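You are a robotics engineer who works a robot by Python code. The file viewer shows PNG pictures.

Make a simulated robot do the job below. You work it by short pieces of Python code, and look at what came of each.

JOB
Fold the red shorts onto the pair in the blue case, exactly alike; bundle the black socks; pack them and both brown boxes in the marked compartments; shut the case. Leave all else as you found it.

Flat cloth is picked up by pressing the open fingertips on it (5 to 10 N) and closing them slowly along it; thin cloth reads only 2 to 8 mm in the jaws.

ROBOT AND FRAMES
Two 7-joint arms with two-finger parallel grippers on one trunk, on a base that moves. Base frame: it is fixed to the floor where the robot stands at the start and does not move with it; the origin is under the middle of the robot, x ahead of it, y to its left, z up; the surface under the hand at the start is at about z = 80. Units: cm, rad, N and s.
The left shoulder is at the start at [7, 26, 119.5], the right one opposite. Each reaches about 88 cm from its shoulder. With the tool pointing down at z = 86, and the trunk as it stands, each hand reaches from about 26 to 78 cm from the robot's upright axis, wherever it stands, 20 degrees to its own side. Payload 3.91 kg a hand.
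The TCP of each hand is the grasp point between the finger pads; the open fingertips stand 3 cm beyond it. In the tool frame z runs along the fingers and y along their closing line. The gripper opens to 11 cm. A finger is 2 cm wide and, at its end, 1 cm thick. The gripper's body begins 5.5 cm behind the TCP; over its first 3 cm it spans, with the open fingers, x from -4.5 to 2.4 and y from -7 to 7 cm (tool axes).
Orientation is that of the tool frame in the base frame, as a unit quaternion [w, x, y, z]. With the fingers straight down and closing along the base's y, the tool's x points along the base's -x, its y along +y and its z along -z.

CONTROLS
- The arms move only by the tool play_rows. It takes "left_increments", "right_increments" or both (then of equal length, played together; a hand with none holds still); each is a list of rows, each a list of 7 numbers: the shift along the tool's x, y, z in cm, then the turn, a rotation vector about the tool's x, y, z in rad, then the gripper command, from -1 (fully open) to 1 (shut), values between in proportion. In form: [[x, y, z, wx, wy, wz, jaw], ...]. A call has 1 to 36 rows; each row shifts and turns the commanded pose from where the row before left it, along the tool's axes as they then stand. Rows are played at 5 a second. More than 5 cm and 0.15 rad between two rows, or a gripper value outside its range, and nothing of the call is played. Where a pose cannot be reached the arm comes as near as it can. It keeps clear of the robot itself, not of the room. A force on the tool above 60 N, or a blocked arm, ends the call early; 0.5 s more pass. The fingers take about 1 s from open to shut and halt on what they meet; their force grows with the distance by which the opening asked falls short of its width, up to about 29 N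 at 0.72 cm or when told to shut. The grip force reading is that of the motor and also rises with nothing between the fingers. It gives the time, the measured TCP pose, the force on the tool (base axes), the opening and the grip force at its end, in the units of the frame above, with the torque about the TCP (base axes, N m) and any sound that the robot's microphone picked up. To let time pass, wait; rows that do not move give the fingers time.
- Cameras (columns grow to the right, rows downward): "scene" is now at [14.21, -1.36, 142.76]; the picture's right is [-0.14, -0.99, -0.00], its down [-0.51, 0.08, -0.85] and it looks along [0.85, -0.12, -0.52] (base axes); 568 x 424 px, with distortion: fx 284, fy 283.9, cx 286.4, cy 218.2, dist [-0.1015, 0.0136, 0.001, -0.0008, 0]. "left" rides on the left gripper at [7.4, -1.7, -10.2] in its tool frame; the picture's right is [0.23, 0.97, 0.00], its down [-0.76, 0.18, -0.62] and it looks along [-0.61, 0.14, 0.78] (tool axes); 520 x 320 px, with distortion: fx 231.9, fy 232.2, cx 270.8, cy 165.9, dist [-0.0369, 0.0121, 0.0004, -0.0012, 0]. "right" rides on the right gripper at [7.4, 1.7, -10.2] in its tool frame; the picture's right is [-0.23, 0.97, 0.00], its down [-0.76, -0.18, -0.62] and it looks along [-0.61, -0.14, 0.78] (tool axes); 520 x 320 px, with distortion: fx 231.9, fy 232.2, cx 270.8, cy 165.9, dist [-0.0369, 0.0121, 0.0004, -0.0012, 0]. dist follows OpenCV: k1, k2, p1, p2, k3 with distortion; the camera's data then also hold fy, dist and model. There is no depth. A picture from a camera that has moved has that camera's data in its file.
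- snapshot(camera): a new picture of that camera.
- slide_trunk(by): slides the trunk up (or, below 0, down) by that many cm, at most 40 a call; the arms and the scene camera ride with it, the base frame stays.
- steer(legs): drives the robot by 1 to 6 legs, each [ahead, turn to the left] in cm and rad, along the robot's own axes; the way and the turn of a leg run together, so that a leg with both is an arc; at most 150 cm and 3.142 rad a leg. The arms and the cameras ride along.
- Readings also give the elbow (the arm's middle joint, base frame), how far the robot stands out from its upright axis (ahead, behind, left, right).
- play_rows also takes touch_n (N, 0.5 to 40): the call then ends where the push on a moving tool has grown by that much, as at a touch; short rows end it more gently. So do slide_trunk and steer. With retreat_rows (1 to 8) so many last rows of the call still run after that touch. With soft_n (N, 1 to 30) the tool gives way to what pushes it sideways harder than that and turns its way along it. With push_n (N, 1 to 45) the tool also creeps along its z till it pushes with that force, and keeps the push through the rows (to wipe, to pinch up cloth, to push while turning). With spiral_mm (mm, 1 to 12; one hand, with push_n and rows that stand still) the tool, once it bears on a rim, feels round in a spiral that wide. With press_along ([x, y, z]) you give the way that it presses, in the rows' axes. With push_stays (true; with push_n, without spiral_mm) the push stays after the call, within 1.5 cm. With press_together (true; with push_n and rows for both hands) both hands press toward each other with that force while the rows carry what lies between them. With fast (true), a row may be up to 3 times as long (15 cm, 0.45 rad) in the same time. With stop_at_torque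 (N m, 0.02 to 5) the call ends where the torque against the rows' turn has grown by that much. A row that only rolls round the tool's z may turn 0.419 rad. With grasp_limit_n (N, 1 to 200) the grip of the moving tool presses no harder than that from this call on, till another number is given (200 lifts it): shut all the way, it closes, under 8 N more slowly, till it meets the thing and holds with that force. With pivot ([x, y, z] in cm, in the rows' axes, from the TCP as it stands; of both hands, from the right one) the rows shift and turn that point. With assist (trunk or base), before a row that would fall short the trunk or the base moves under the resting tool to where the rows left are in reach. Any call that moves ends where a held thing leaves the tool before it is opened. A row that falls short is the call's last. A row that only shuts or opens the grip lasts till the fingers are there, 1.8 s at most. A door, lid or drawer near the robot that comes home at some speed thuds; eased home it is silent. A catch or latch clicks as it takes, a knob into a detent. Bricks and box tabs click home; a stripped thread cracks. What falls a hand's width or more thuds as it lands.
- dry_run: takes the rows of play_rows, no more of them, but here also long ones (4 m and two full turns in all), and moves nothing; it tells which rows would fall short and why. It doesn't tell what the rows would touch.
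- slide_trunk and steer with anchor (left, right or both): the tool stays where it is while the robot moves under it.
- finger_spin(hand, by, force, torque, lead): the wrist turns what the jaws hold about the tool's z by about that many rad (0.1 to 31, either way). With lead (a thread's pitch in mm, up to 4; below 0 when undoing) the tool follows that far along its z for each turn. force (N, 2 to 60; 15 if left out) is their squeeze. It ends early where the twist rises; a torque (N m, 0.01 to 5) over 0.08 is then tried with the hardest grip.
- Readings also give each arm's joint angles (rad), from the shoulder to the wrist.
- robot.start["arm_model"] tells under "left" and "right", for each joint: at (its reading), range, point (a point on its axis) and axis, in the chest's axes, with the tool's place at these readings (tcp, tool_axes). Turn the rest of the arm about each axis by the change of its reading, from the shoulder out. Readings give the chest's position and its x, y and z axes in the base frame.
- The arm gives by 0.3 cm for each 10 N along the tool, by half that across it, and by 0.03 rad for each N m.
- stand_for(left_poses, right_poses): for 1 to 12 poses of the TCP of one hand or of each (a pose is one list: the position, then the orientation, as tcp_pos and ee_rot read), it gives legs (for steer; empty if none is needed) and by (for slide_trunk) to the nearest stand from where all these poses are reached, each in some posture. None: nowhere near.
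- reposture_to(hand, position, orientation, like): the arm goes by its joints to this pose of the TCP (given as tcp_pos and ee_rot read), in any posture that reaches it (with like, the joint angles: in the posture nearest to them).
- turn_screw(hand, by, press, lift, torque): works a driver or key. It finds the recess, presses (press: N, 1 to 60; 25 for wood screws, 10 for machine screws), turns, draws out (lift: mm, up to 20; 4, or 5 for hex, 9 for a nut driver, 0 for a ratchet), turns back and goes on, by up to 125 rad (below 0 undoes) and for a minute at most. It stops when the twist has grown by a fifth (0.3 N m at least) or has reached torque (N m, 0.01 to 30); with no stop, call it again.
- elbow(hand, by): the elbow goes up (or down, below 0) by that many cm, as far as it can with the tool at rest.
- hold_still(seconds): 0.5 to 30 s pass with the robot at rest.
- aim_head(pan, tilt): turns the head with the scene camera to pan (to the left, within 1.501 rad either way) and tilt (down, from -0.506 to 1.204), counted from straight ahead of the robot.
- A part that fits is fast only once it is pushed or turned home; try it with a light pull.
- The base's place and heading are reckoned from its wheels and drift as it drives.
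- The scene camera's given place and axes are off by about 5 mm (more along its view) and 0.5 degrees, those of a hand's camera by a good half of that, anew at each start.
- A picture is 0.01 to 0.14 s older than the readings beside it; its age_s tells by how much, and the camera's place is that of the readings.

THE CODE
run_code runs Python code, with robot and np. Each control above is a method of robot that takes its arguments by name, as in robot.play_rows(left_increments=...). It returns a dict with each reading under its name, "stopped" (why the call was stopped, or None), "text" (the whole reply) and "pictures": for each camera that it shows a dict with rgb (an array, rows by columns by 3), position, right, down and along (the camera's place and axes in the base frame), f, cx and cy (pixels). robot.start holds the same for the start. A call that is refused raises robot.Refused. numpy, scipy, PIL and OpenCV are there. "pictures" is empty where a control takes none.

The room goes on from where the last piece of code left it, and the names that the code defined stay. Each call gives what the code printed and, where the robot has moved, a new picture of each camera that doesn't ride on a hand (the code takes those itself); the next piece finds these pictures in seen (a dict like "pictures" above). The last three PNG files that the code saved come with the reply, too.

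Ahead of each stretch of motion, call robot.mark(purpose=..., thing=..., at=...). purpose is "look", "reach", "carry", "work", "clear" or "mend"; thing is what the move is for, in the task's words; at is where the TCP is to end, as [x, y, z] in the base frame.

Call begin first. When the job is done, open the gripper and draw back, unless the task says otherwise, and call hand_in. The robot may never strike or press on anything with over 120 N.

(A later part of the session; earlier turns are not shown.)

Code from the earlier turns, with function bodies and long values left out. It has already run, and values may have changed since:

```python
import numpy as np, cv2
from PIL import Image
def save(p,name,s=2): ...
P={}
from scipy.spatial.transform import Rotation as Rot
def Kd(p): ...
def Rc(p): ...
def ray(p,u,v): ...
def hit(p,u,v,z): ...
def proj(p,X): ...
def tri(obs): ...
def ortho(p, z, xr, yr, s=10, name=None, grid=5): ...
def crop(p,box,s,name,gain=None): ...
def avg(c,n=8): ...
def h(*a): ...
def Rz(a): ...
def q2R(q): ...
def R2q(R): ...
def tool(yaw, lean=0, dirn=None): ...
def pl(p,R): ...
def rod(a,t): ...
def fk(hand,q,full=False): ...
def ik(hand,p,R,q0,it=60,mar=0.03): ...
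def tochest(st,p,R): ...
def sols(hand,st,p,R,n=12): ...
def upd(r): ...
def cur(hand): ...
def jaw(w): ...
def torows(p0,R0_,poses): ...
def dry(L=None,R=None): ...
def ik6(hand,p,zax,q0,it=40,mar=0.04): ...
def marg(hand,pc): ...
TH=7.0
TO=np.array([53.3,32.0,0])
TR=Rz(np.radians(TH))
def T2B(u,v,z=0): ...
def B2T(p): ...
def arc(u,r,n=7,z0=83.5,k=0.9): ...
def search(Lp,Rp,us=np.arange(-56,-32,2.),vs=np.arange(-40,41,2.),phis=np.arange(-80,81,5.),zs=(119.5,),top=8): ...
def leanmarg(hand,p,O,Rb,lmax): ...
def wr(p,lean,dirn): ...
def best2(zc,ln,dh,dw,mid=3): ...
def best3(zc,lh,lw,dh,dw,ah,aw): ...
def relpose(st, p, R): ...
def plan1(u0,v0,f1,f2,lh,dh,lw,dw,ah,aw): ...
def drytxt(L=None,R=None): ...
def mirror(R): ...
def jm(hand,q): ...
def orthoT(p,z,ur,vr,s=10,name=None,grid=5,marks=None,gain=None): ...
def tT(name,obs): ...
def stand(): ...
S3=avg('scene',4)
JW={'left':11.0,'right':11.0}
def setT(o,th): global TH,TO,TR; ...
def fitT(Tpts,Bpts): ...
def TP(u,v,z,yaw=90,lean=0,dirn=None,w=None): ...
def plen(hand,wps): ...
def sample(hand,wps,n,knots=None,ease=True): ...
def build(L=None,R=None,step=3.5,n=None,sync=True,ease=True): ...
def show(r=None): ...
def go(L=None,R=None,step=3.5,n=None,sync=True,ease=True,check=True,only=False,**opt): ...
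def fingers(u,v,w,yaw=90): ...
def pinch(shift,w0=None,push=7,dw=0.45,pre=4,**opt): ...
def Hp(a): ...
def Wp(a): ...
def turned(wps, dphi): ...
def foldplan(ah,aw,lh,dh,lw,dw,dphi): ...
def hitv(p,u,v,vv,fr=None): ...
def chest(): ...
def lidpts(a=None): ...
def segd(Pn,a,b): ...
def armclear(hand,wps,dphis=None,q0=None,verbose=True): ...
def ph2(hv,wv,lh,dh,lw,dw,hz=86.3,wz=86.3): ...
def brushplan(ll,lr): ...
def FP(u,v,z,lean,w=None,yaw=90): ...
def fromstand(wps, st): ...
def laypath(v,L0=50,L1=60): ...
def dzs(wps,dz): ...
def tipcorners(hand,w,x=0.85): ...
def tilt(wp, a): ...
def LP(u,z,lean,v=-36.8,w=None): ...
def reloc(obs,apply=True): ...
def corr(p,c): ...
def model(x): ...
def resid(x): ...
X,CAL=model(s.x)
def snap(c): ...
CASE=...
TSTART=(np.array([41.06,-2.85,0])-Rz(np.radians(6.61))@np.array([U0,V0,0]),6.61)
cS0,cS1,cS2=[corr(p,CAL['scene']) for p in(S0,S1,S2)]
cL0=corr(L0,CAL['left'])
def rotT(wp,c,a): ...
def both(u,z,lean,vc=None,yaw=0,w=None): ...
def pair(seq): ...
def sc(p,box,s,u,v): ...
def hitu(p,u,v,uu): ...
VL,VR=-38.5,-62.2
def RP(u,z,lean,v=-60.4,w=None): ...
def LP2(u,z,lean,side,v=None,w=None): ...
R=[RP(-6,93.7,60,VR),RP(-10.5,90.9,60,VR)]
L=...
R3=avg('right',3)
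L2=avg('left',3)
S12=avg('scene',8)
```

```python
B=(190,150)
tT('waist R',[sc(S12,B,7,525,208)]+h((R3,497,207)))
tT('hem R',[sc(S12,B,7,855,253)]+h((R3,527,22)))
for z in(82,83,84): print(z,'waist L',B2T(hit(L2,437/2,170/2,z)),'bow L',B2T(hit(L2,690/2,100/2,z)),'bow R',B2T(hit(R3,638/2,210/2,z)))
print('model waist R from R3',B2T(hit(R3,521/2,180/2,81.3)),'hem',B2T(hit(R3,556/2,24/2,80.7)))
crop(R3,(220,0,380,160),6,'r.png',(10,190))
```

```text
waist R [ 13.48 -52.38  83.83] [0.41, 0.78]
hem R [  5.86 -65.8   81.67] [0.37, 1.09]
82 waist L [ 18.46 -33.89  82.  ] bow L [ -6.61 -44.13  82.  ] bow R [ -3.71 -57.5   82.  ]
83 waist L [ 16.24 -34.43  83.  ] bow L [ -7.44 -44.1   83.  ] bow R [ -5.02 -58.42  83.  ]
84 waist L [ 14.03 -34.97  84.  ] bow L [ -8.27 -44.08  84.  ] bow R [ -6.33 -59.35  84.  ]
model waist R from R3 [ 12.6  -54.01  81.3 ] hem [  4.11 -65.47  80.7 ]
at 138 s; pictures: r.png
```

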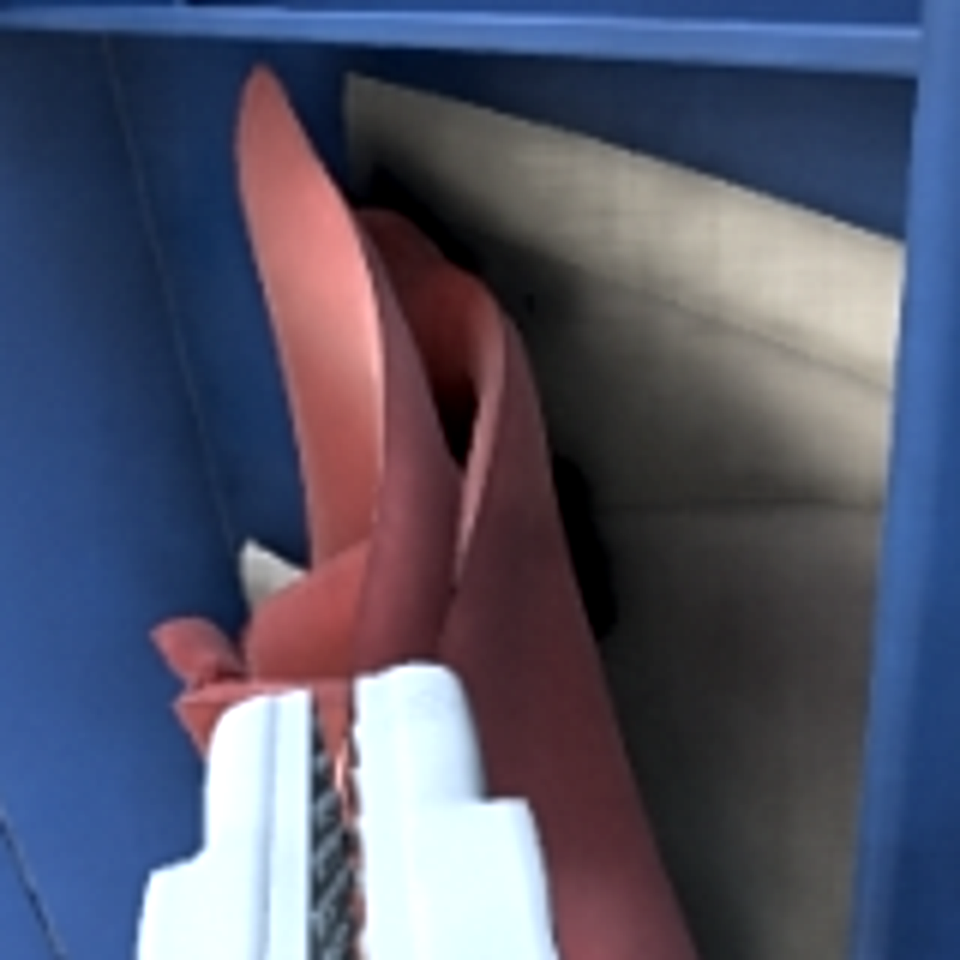

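```python
r=go(L=[LP2(-11.4,90.7,58,9)],R=[RP(-11.4,90.7,60,VR)],n=3)
Lw=[LP2(-11.2,91.2,58,9,w=2.4),LP2(-13,93.5,52,9,w=3),LP2(-13,99,35,9,v=-36,w=3),LP2(-10,106,20,9,v=-27,w=3)]
Rw=[RP(-11.2,91.2,60,VR,w=2.4),RP(-13,93.5,54,VR,w=3),RP(-13,99,40,VR,w=3),RP(-11,106,25,VR,w=3)]
kw={}
for k,wps in(('left',Lw),('right',Rw)):
    ps,_=sample(k,wps,18,knots=np.array([4,4,5,5.]),ease=False); kw[k+'_increments']=torows(*cur(k),ps)
t=robot.dry_run(**kw)['text']; print(t); assert 'short' not in t
robot.mark(purpose='clear',thing='red shorts',at=list(Lw[-1][0]))
r=upd(robot.play_rows(**kw)); JW.update(left=3.,right=3.); show(r)
R3=avg('right',3); L2=avg('left',3); S12=avg('scene',8); save(R3,'r.png'); crop(S12,(190,150,350,290),7,'s.png',(10,190))
MODEL=[(12.7,-35),(12.65,-53.9),(8,-54.3),(5.5,-55.7),(5.7,-63.6),(4.1,-63.6),(4.1,-65.4),(-11,-63.4),(-14.4,-61.7),(-13.6,-34.7)]
orthoT(R3,83,(-20,18),(-72,-28),22,'o1.png',grid=2,marks=[MODEL])
```

```text
>> ["left joints allow a turn about the tool's z of: [2.443, -3.491]", "right joints allow a turn about the tool's z of: [3.142, -3.316]"]
left T [-13.9  -37.97  92.21] zax [ 0.84 -0.16 -0.52] w 0.35 grip 28.5 F [0.4, -0.5, -0.6]
right T [-14.02 -62.48  91.76] zax [ 0.86  0.07 -0.5 ] w 0.3 grip 28.3 F [-0.1, 0.5, -0.9]
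t 139.4 stopped None stand [-67.82 -20.02 -20.84] chest z 119.71 {}
every row is in reach
left T [-10.95 -26.47 108.86] zax [ 0.34 -0.15 -0.93] w 3.0 grip 0.0 F [0.1, -0.3, -0.1]
right T [-12.15 -62.19 108.31] zax [ 0.41  0.07 -0.91] w 3.0 grip 0.1 F [-0.5, 0.0, -0.4]
t 144.1 stopped None stand [-67.82 -20.02 -20.84] chest z 119.69 {}
at 144 s; pictures: scene, r.png, s.png, o1.png
```

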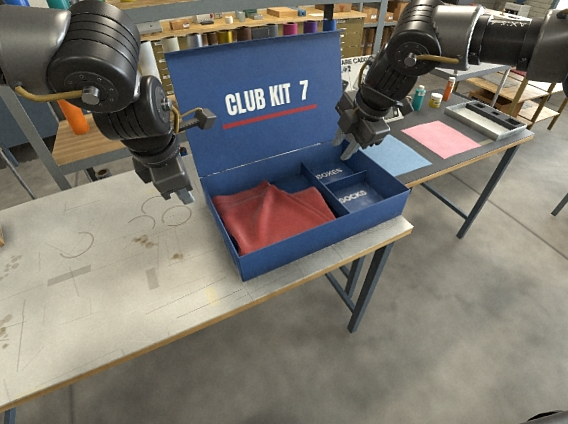

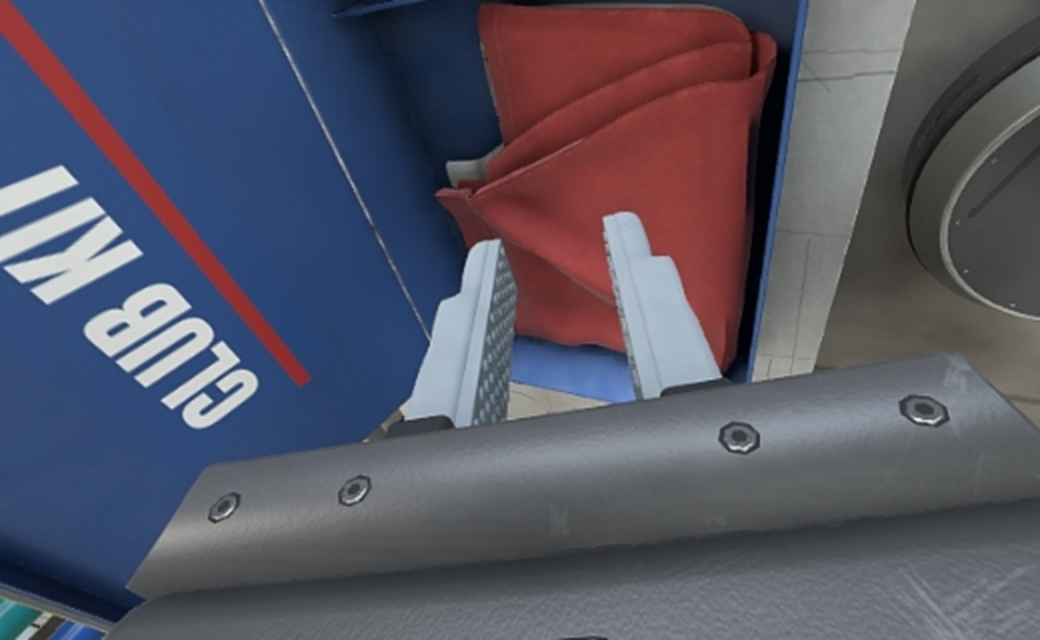

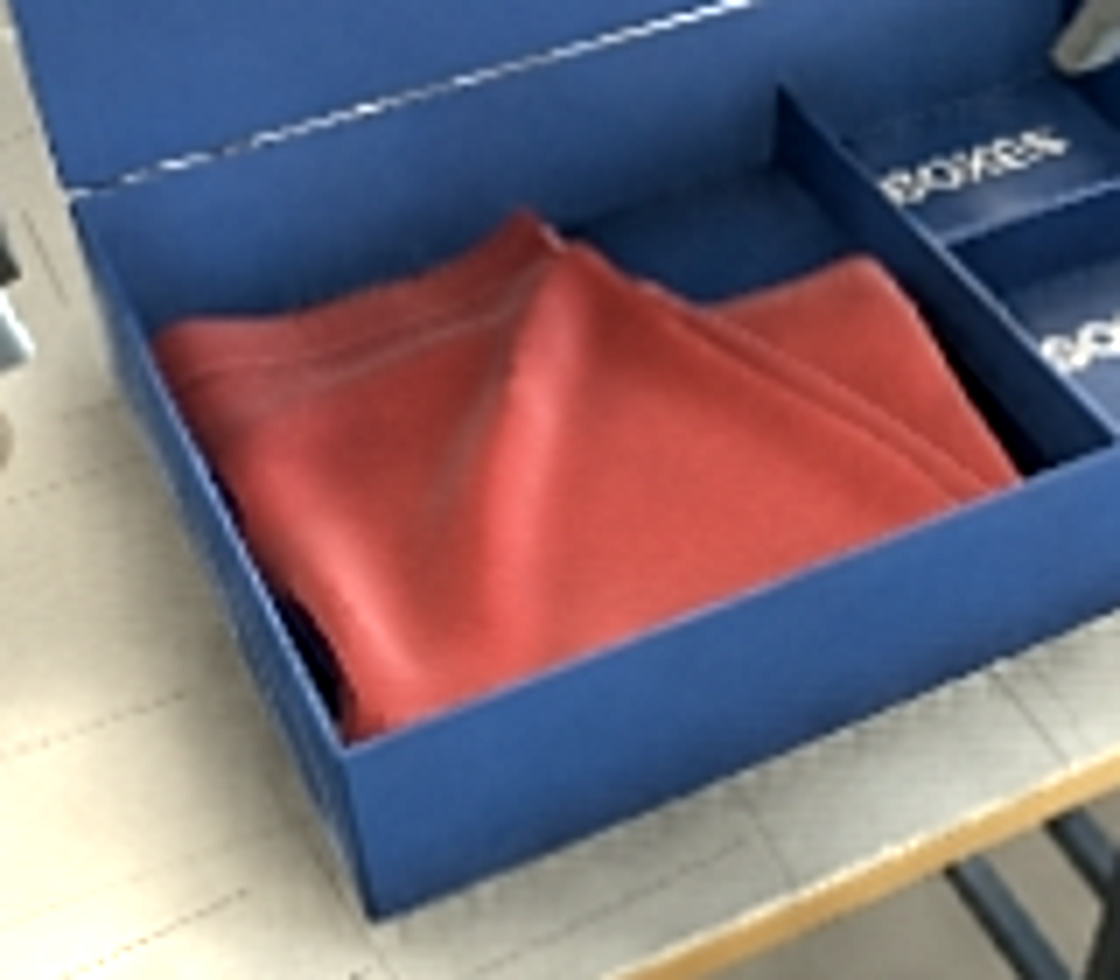

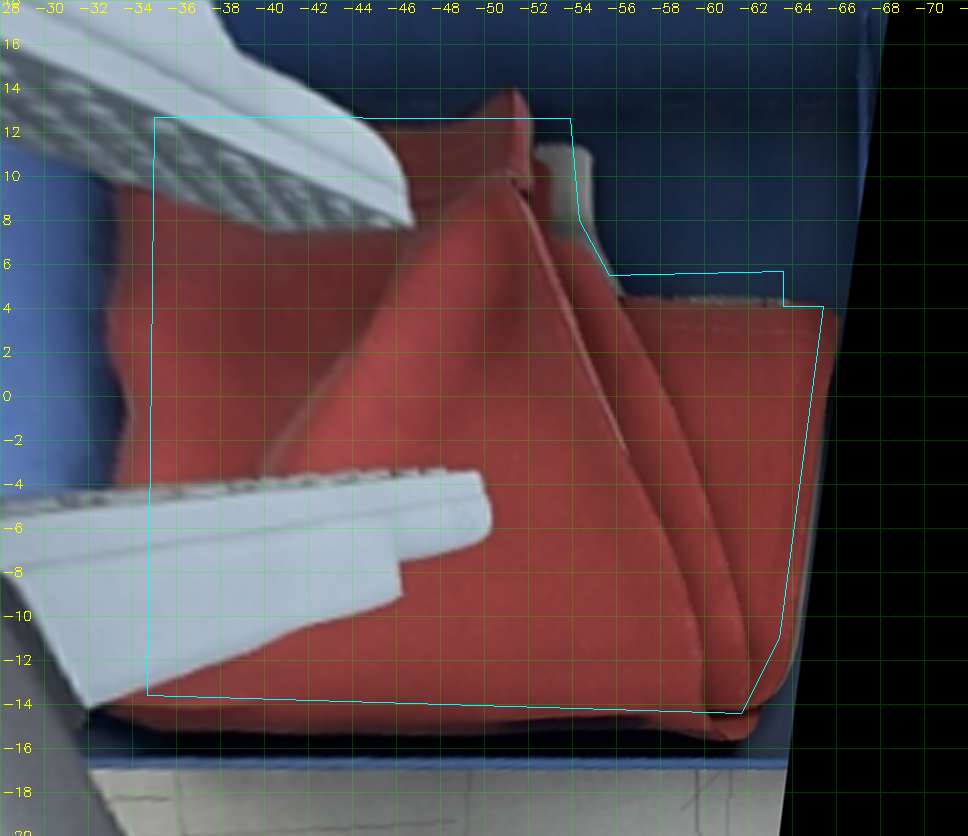

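```python
def TIP(u,v,z,yaw=90,lean=0,dirn=None,w=None):
    R=tool(yaw,lean,dirn); p=np.array([u,v,z])-3*R[:,2]; return (T2B(*p),TR@R,w)
Ls=[TIP(-1,-38.5,89,90,0,0,w=11),TIP(-1,-38.5,82.3,90,0,0)]
Rs=[TIP(3,-50.8,89,90,28,70,w=0.4),TIP(3,-50.8,82.3,90,28,70),TIP(1.7,-53.3,82.3,90,28,70)]
c=stand()
for d in(8,11,14):
    st=(c[0]+d*np.cos(np.radians(c[2])),c[1]+d*np.sin(np.radians(c[2])),c[2])
    print(d,drytxt([x[:2] for x in fromstand(Ls+Ls[-1:],st)],[x[:2] for x in fromstand(Rs,st)])[:250])
```

```text
8 every row is in reach
11 every row is in reach
14 every row is in reach
at 144 s; pictures: scene
```

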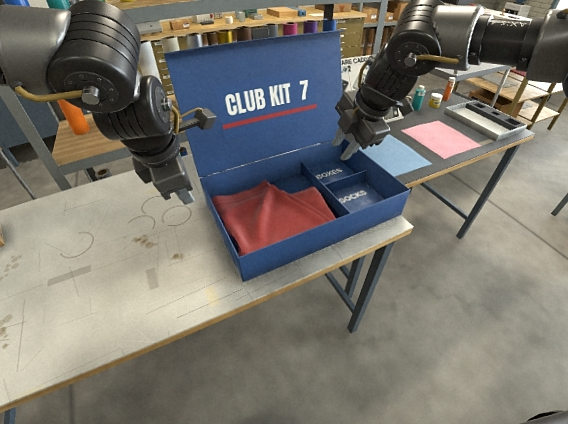

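```python
robot.mark(purpose='reach',thing='red shorts',at=list(T2B(-2,-30,108.8)))
r=upd(robot.steer(legs=[[9.5,0]])); show(r)
S14=avg('scene',8); R4=avg('right',4); L4=avg('left',4)
def overlay(p,names,box,s,name):
    im=Image.fromarray(p['rgb']).crop(box); im=np.array(im.resize((int(im.width*s),int(im.height*s)),Image.BICUBIC))
    for n in names:
        u,v=proj(p,T2B(*CASE[n]))[0]; cv2.drawMarker(im,(int(round((u+.5-box[0])*s)),int(round((v+.5-box[1])*s))),(0,255,0),cv2.MARKER_CROSS,9,1)
    Image.fromarray(im).save(name)
overlay(S14,CASE,(180,130,450,330),4,'s.png'); overlay(R4,CASE,(0,0,520,320),2,'r.png')
orthoT(R4,83,(-20,18),(-72,-28),22,'o1.png',grid=2,marks=[MODEL])
```

```text
left T [ -2.07 -29.97 108.91] zax [ 0.34 -0.15 -0.93] w 3.0 grip 0.0 F [-0.2, 0.0, 0.6]
right T [ -3.34 -65.65 108.39] zax [ 0.41  0.07 -0.91] w 3.0 grip 0.0 F [-0.2, 0.3, -0.3]
t 145.9 stopped None stand [-58.74 -23.59 -20.89] chest z 119.69 {}
at 146 s; pictures: scene, s.png, r.png, o1.png
```

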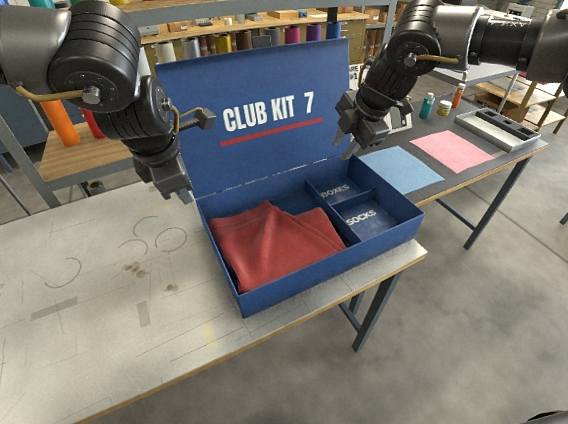

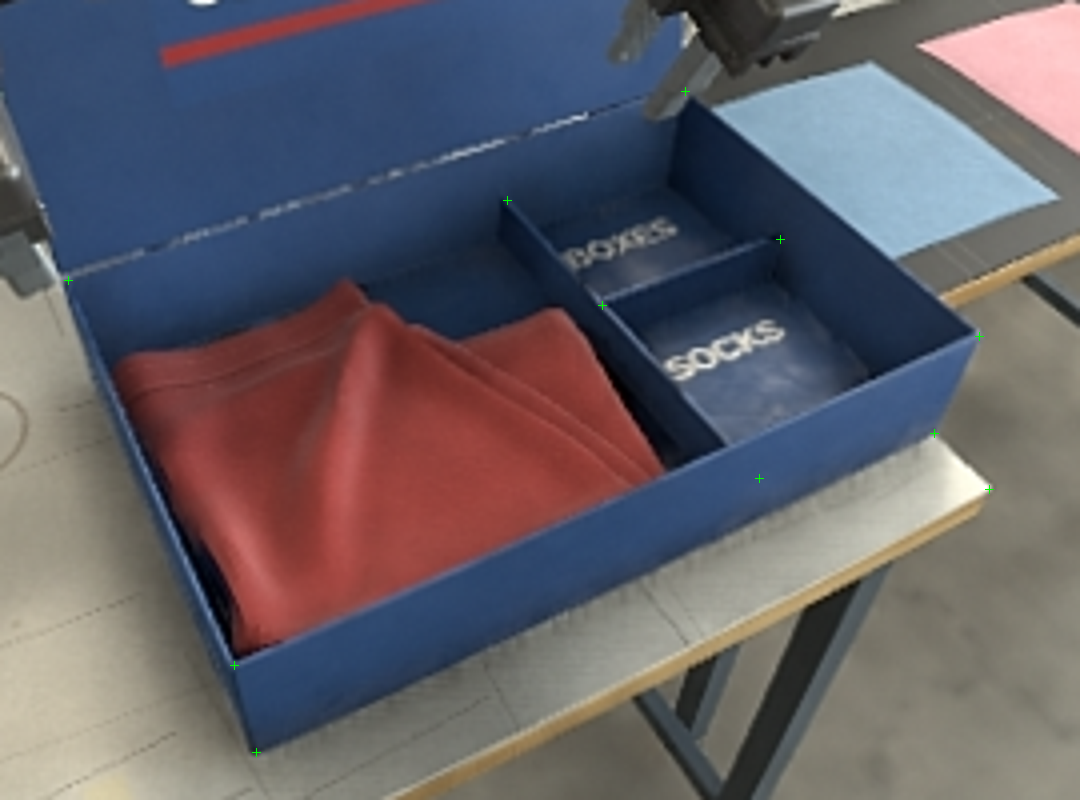

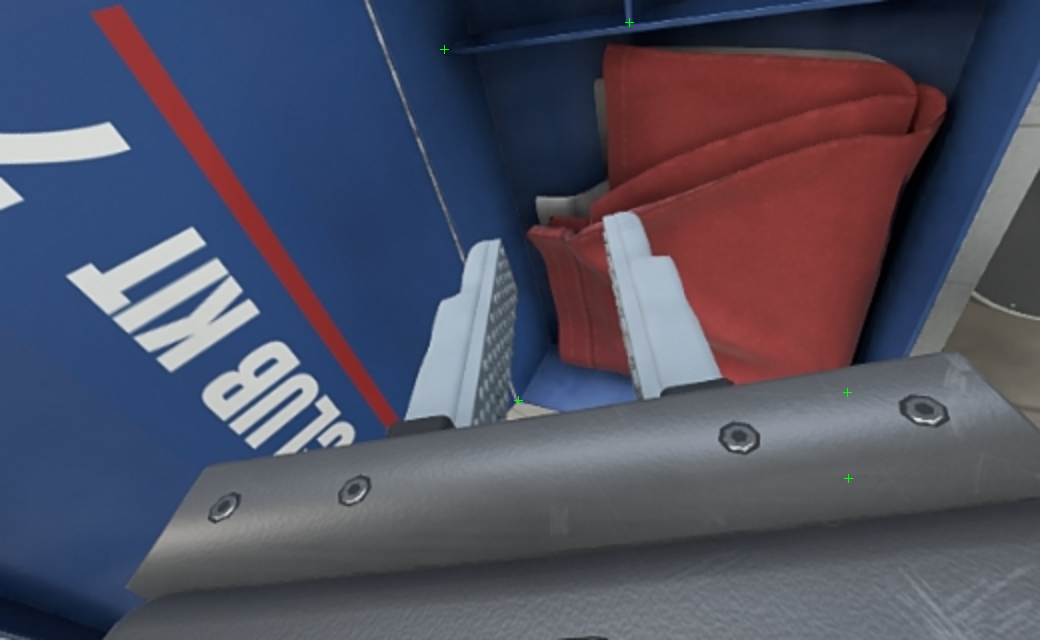

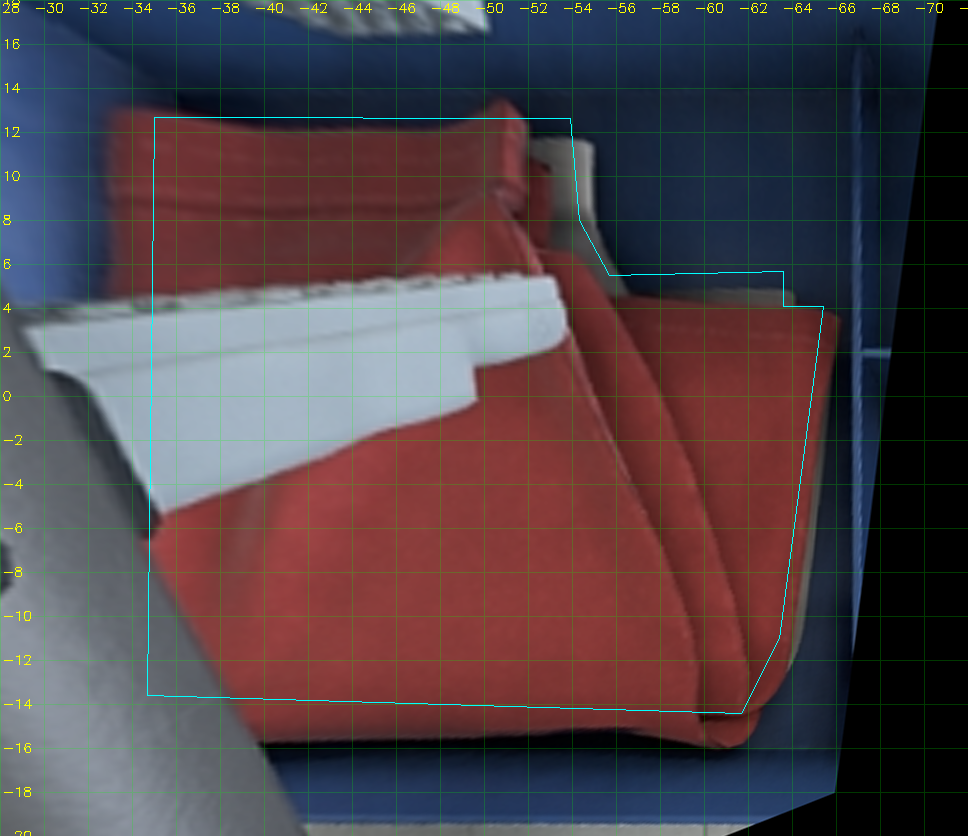

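```python
Ls=[TIP(-1.2,-37,96,90,6,0,w=9),TIP(-1,-38.5,88,90,0,0,w=11),TIP(-1,-38.5,84.5,90,0,0)]
Rs=[TIP(2,-54,96,90,26,45,w=1),TIP(2.5,-51.3,88,90,28,70,w=0.4),TIP(2.5,-51.3,85.3,90,28,70)]
print(armclear('right',Rs,verbose=False),armclear('left',Ls,verbose=False))
robot.mark(purpose='work',thing='red shorts',at=list(Ls[-1][0]))
r=go(L=Ls,R=Rs,step=2.2)
r=go(L=[TIP(-1,-38.5,81.6,90,0,0)],step=0.6,ease=False,touch_n=3)
r=upd(robot.play_rows(left_increments=[[0,0,0,0,0,0,-1.0]]*4,push_n=7,push_stays=True)); show(r)
R4=avg('right',3); L4=avg('left',3); save(R4,'r.png'); save(L4,'l.png')
```

```text
[48.18 25.26 19.47 14.8  14.5 ] [34.28 24.58 19.98 16.58 17.27]
>> ["left joints allow a turn about the tool's z of: [1.745, -4.712]", "right joints allow a turn about the tool's z of: [3.142, -4.189]"]
left T [ -0.95 -38.51  87.43] zax [ 0. -0. -1.] w 11.0 grip 0.1 F [0.3, 0.0, -0.2]
right T [  2.14 -52.84  87.84] zax [ 0.16  0.44 -0.88] w 0.38 grip 0.1 F [-0.3, -0.1, -0.2]
t 149.6 stopped None stand [-58.77 -23.58 -20.89] chest z 119.68 {}
>> ["left joints allow a turn about the tool's z of: [1.745, -4.712]", "stopped in row 4 (left hand): the force on the tool changed by as much as was asked; the commanded pose now lies on the row's line, as far along as the tool got"]
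left T [ -1.03 -38.5   86.08] zax [-0.  0. -1.] w 11.0 grip 0.0 F [0.3, 0.0, 2.5]
right T [  2.12 -52.81  87.83] zax [ 0.16  0.44 -0.88] w 0.38 grip 0.1 F [-0.2, -0.1, -0.2]
t 151.1 stopped stopped in row 4 (left hand): the force on the tool changed by as much as was asked; the commanded pose now lies on the row's line, as far along as the tool got stand [-58.77 -23.58 -20.89] chest z 119.68 {}
left T [ -1.02 -38.52  85.94] zax [-0. -0. -1.] w 11.0 grip 0.0 F [0.3, 0.6, 6.6]
right T [  2.1  -52.8   87.87] zax [ 0.16  0.44 -0.88] w 0.38 grip 0.1 F [-0.2, 0.0, -0.3]
t 152.1 stopped None stand [-58.77 -23.58 -20.89] chest z 119.68 {}
at 152 s; pictures: scene, r.png, l.png
```

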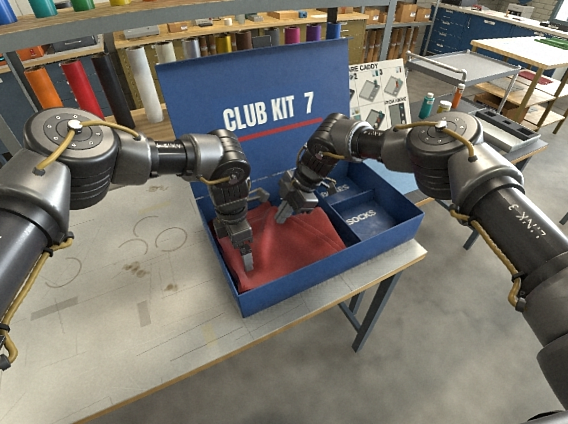

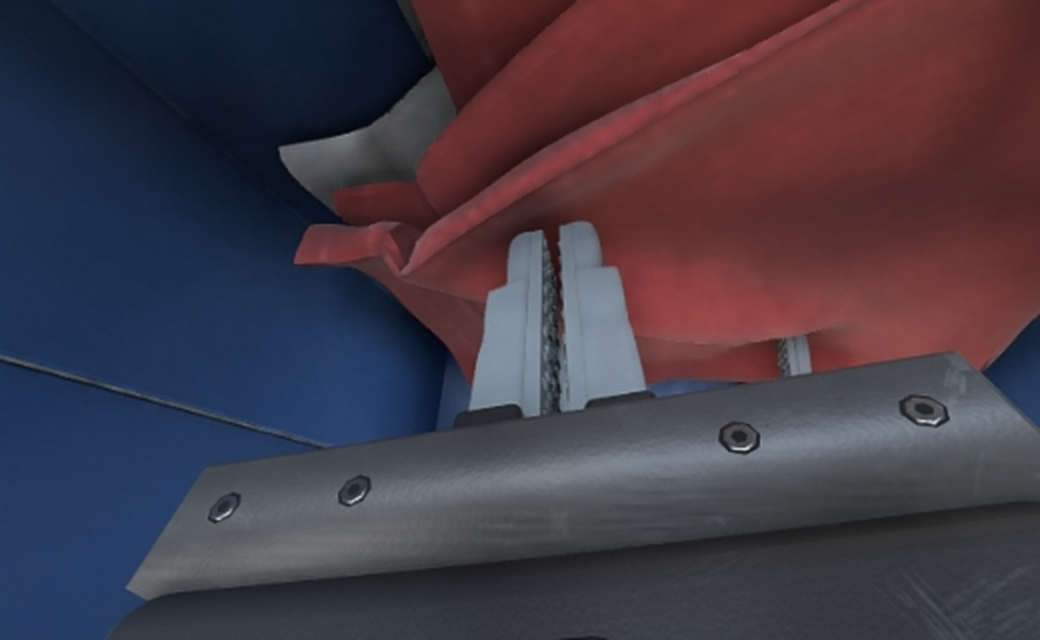

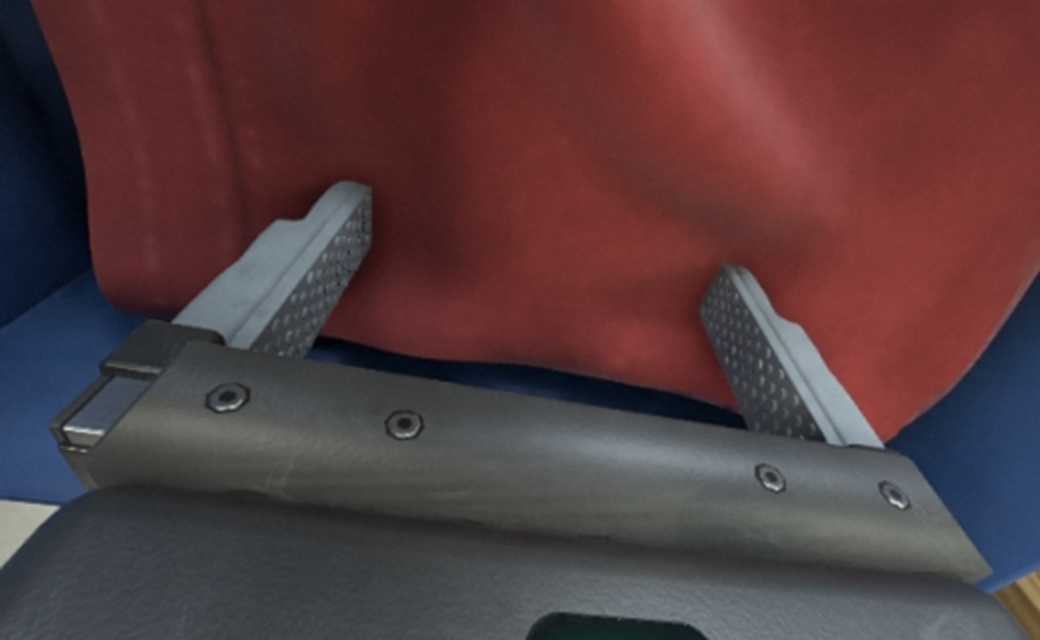

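```python
r=go(R=[TIP(2.6,-51.4,81.8,90,28,70)],step=0.6,ease=False,touch_n=1.5)
p,R_=cur('right'); d=R_.T@(TR@np.array([-1.3,-2.7,0])); n=8
rows=[[0,0,0,0,0,0,jaw(0.4)]]*2+[[float(x) for x in d/n]+[0,0,0,jaw(0.4)]]*n
r=upd(robot.play_rows(right_increments=rows,push_n=2,press_along=[float(x) for x in R_.T@np.array([0,0,-1.])])); show(r)
R4=avg('right',3); L4=avg('left',3); save(R4,'r.png'); save(L4,'l.png'); S14=avg('scene',6); crop(S14,(190,160,370,320),6,'s.png',(10,190))
```

```text
>> ["right joints allow a turn about the tool's z of: [2.967, -4.014]", "stopped in row 5 (right hand): the force on the tool changed by as much as was asked; the commanded pose now lies on the row's line, as far along as the tool got"]
left T [ -1.03 -38.53  85.95] zax [-0.01 -0.   -1.  ] w 11.0 grip 0.1 F [0.1, 0.4, 6.0]
right T [  2.11 -52.77  86.32] zax [ 0.16  0.44 -0.88] w 0.38 grip 0.1 F [-0.1, -0.2, 0.9]
t 153.7 stopped stopped in row 5 (right hand): the force on the tool changed by as much as was asked; the commanded pose now lies on the row's line, as far along as the tool got stand [-58.77 -23.58 -20.89] chest z 119.67 {}
left T [ -0.98 -38.52  85.93] zax [-0. -0. -1.] w 11.0 grip 0.0 F [-0.8, -1.1, 6.3]
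right T [  0.78 -55.43  86.26] zax [ 0.16  0.44 -0.88] w 0.38 grip 0.0 F [0.2, 2.1, 2.1]
t 156.2 stopped None stand [-58.77 -23.58 -20.89] chest z 119.68 {}
at 156 s; pictures: scene, r.png, l.png, s.png
```

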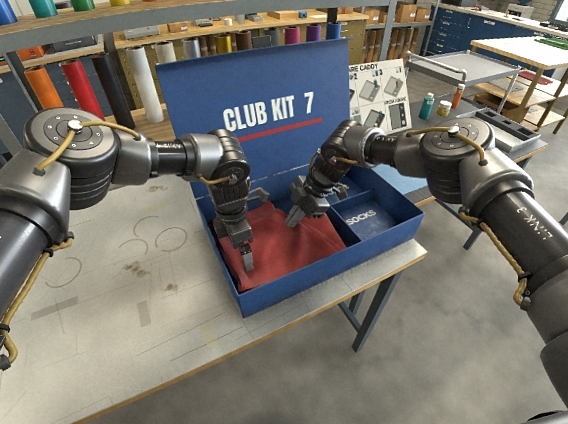

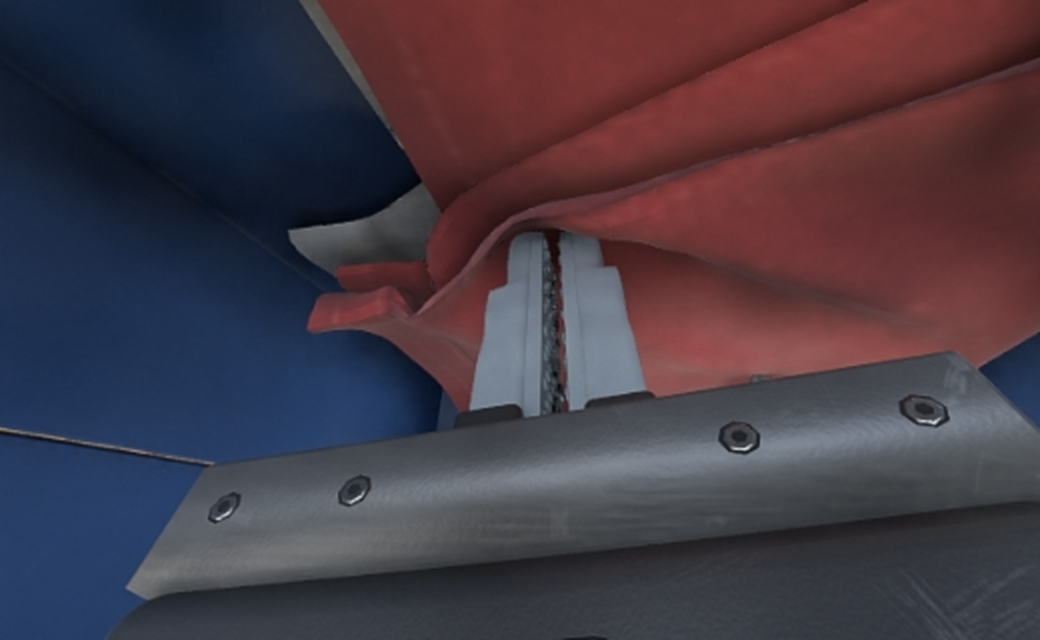

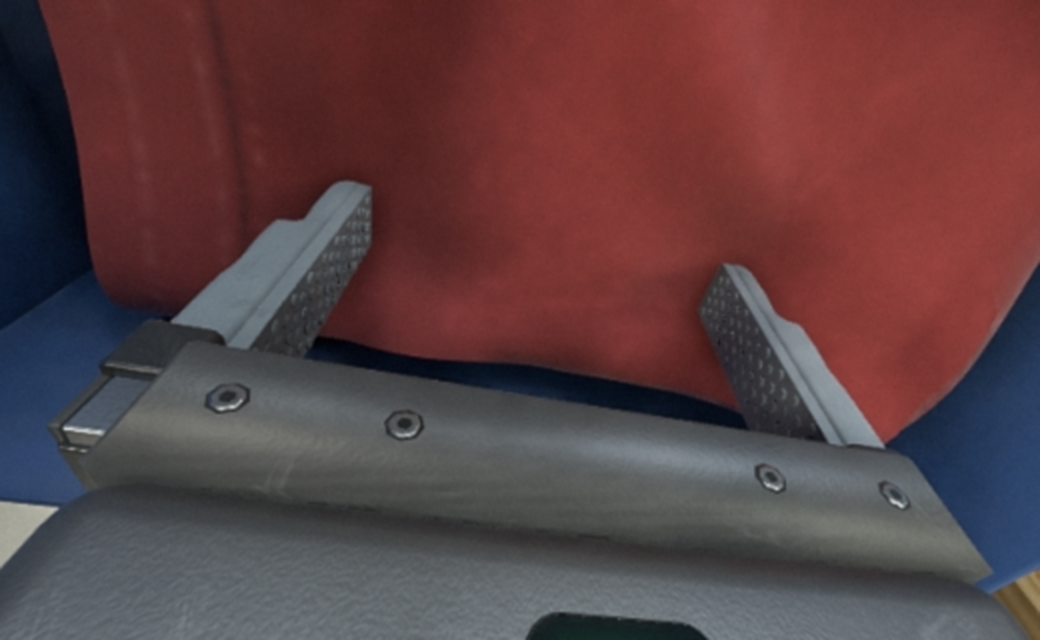

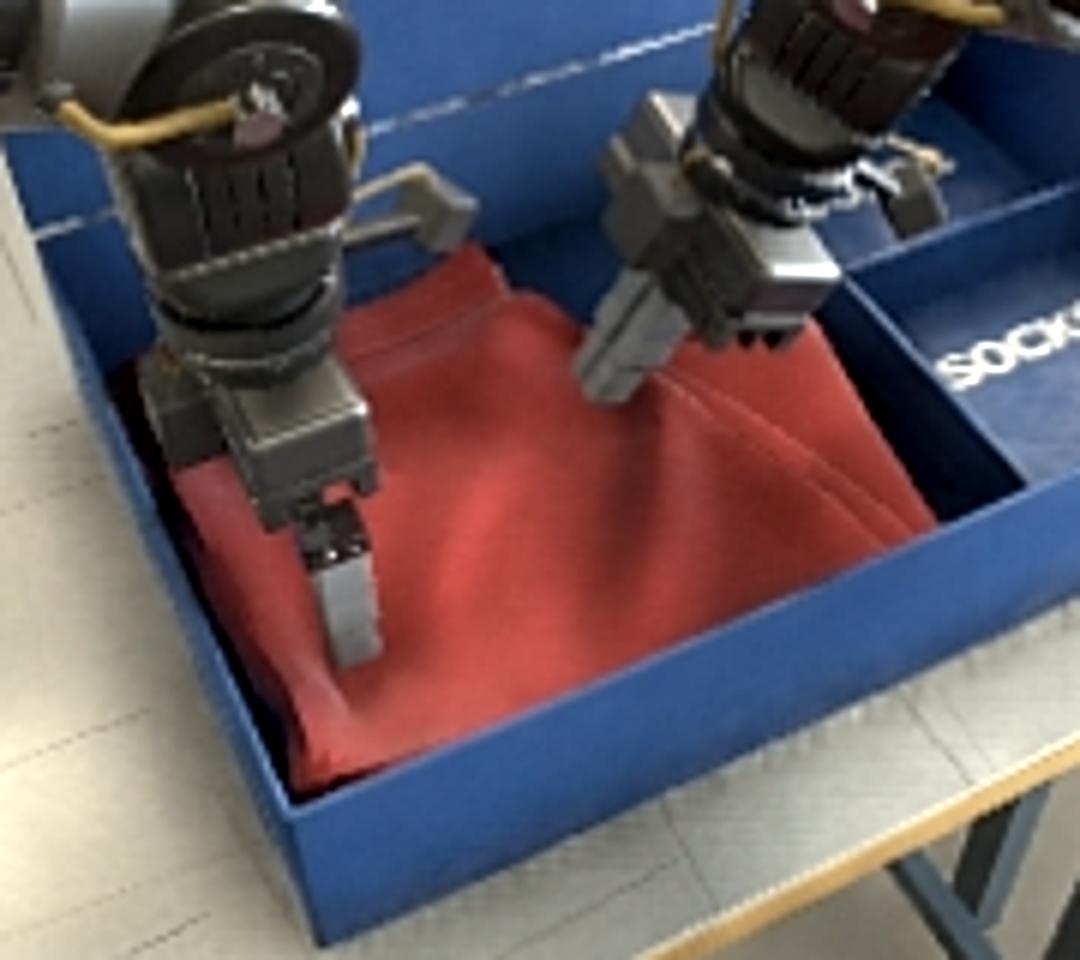

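```python
Ls=[TIP(-1,-38.5,88,90,0,0),TIP(-3,-36,97,86,3,0,w=8),TIP(-9,-25,106,75,5,0,w=5)]
Rs=[TIP(1.2,-54.3,88,90,28,70),TIP(-2,-58,97,88,20,60,w=3),TIP(-8,-61,105,85,12,30,w=5)]
robot.mark(purpose='clear',thing='red shorts',at=list(Ls[-1][0]))
r=go(L=Ls,R=Rs,step=2.8)
R4=avg('right',3); S14=avg('scene',8); crop(S14,(190,160,370,320),6,'s.png',(10,190)); save(R4,'r.png')
orthoT(R4,83.3,(-20,18),(-72,-28),22,'o1.png',grid=2,marks=[MODEL])
```

```text
>> ["left joints allow a turn about the tool's z of: [1.571, -4.363]", "right joints allow a turn about the tool's z of: [2.094, -4.189]"]
left T [ -9.43 -25.16 108.74] zax [ 0.09  0.   -1.  ] w 5.05 grip 0.0 F [-0.2, 0.0, -0.2]
right T [ -8.5  -61.33 107.89] zax [ 0.18  0.1  -0.98] w 5.05 grip 0.1 F [-0.1, -0.2, -0.2]
t 159.8 stopped None stand [-58.77 -23.58 -20.89] chest z 119.69 {}
at 160 s; pictures: scene, s.png, r.png, o1.png
```

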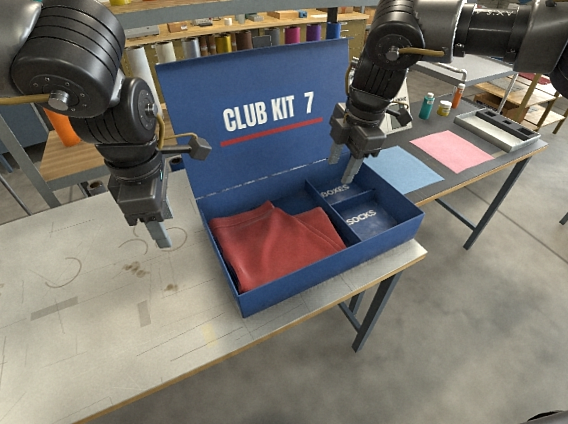

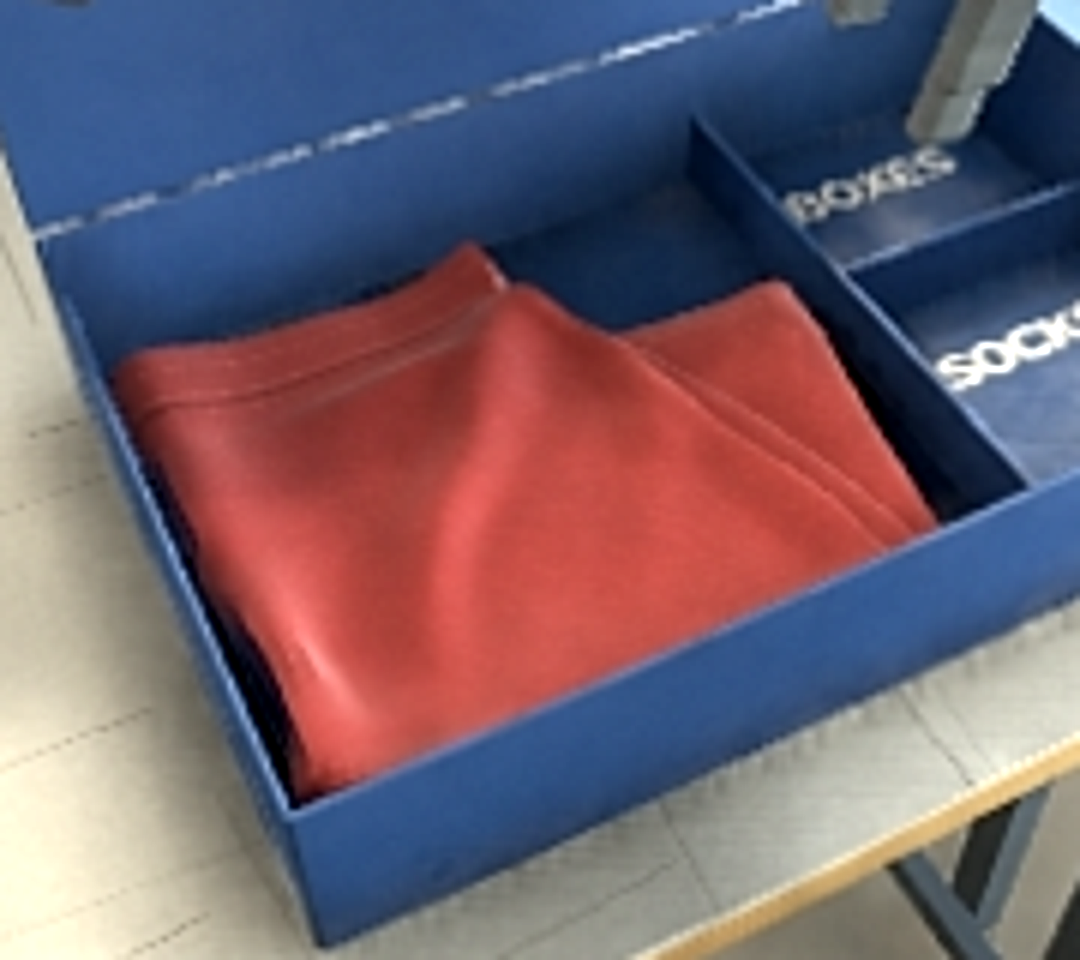

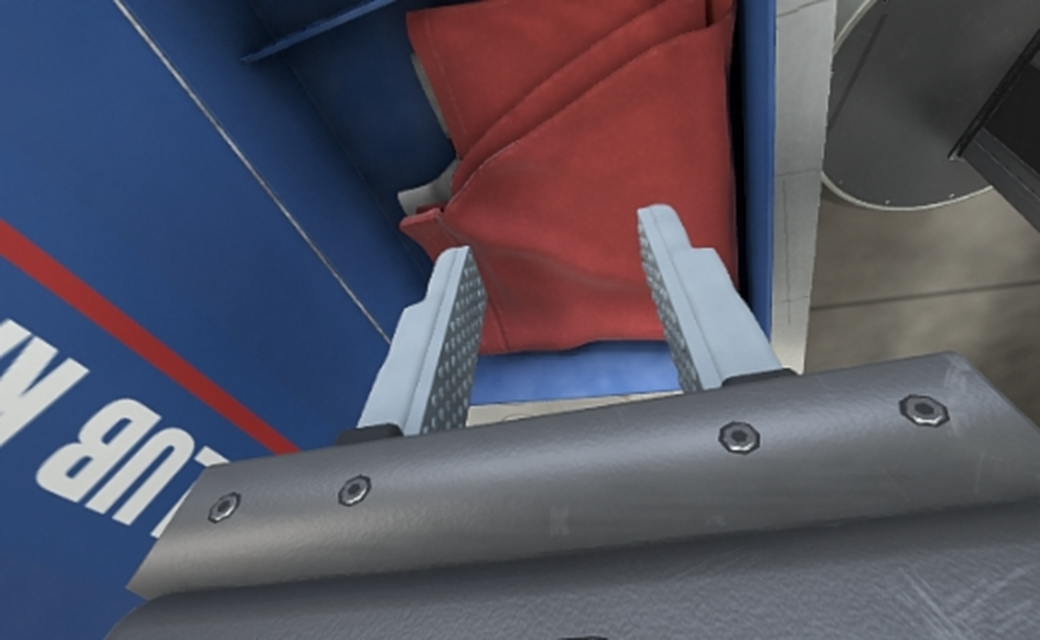

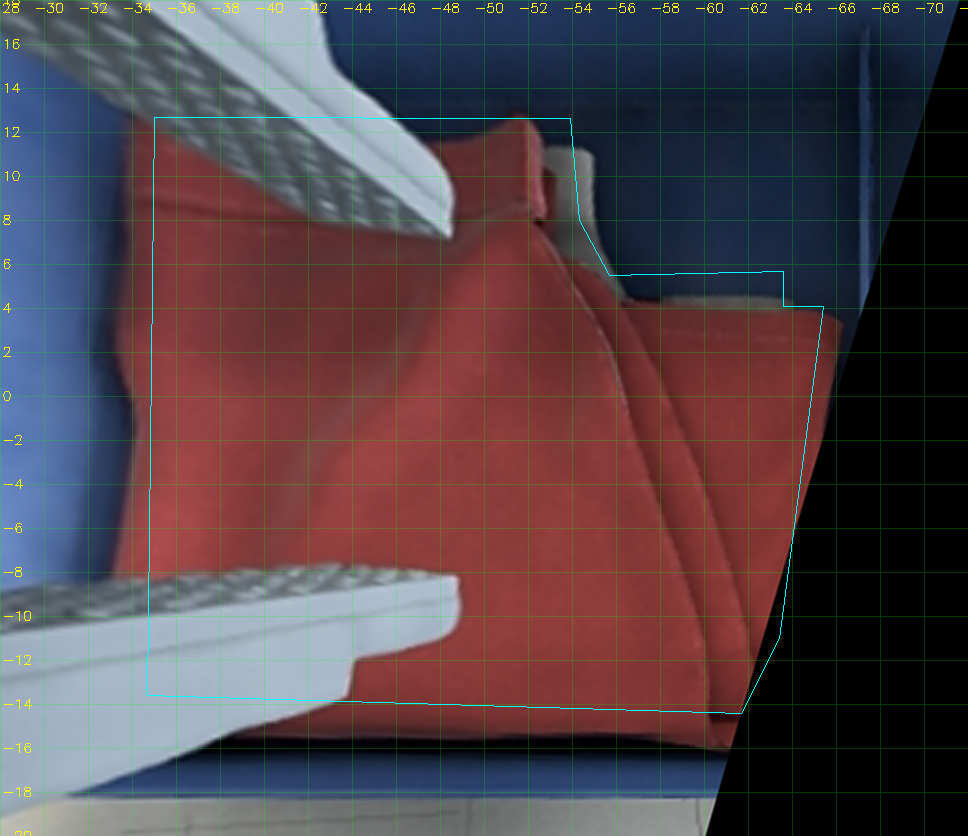

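```python
k=(TO.copy(),TH); setT(*TSTART)
orthoT(cS2,80.3,(-26,46),(20,76),14,'o1.png',grid=2)
print('foot L',B2T(hit(cL0,870/2,97/2,0)),B2T(hit(cL0,870/2,92/2,4)),'S1 foot',B2T(hit(cS1,375/2,555/2,0)))
# register the picture from the first folding stand on the shorts' corners
TpS={'hL':(362,490),'hIL':(543,636),'hIR':(597,678),'crotch':(667,522)}
PT={n:B2T(X[n]) for n in TpS}
cS3=corr(S3,CAL['scene']); reloc([(cS3,*h((cS3,u,v))[0][1:],PT[n]) for n,(u,v) in TpS.items()]+[(cS3,1037/2-.25,541/2-.25,CASE['BLt'])]); T3=(TO.copy(),TH)
orthoT(cS3,80.3,(-26,46),(20,76),14,'o2.png',grid=2)
print('leg foot',B2T(hit(cS3,370/2,582/2,0)),'next table legs',B2T(hit(cS3,132/2,408/2,0)),B2T(hit(cS3,173/2,398/2,0)))
def fakecam(hand,p,R):
    b=robot.start; p0=np.array(b[hand+'_tcp_pos']); R0_=q2R(b[hand+'_ee_rot']); c=dict(P[hand]); M=R@R0_.T
    c['position']=p+M@(np.array(c['position'])-p0)
    for n in('right','down','along'): c[n]=M@np.array(c[n])
    return c
fc=fakecam('left',*TP(1.76,8.16,98.94)[:2]); print('shelf leg',B2T(hit(fc,975/2,315/2,0)))
fc=fakecam('left',*TP(-8.8,7.92,109.45,90,17,215)[:2]); print('shelf leg',B2T(hit(fc,785/2,290/2,0)),'shelf edge',B2T(hit(fc,1040/2,50/2,15)),B2T(hit(fc,800/2,437/2,15)))
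setT(*k)
```

```text
foot L [-16.49  66.     0.  ] [-18.11  62.65   4.  ] S1 foot [-7.67 78.83  0.  ]
reloc [53.64 32.88  7.91] was [54.04 31.93] 6.61 res [-0.11  0.7   0.36 -0.54  0.42 -0.66 -0.23  0.41 -0.54  0.69]
leg foot [-19.22  65.64   0.  ] next table legs [-30.04 177.52   0.  ] [-18.55 169.16   0.  ]
shelf leg [-141.61   49.64    0.  ]
shelf leg [-143.82   49.82    0.  ] shelf edge [-175.33  -34.72   15.  ] [-173.78  108.79   15.  ]
at 160 s; pictures: o1.png, o2.png
```

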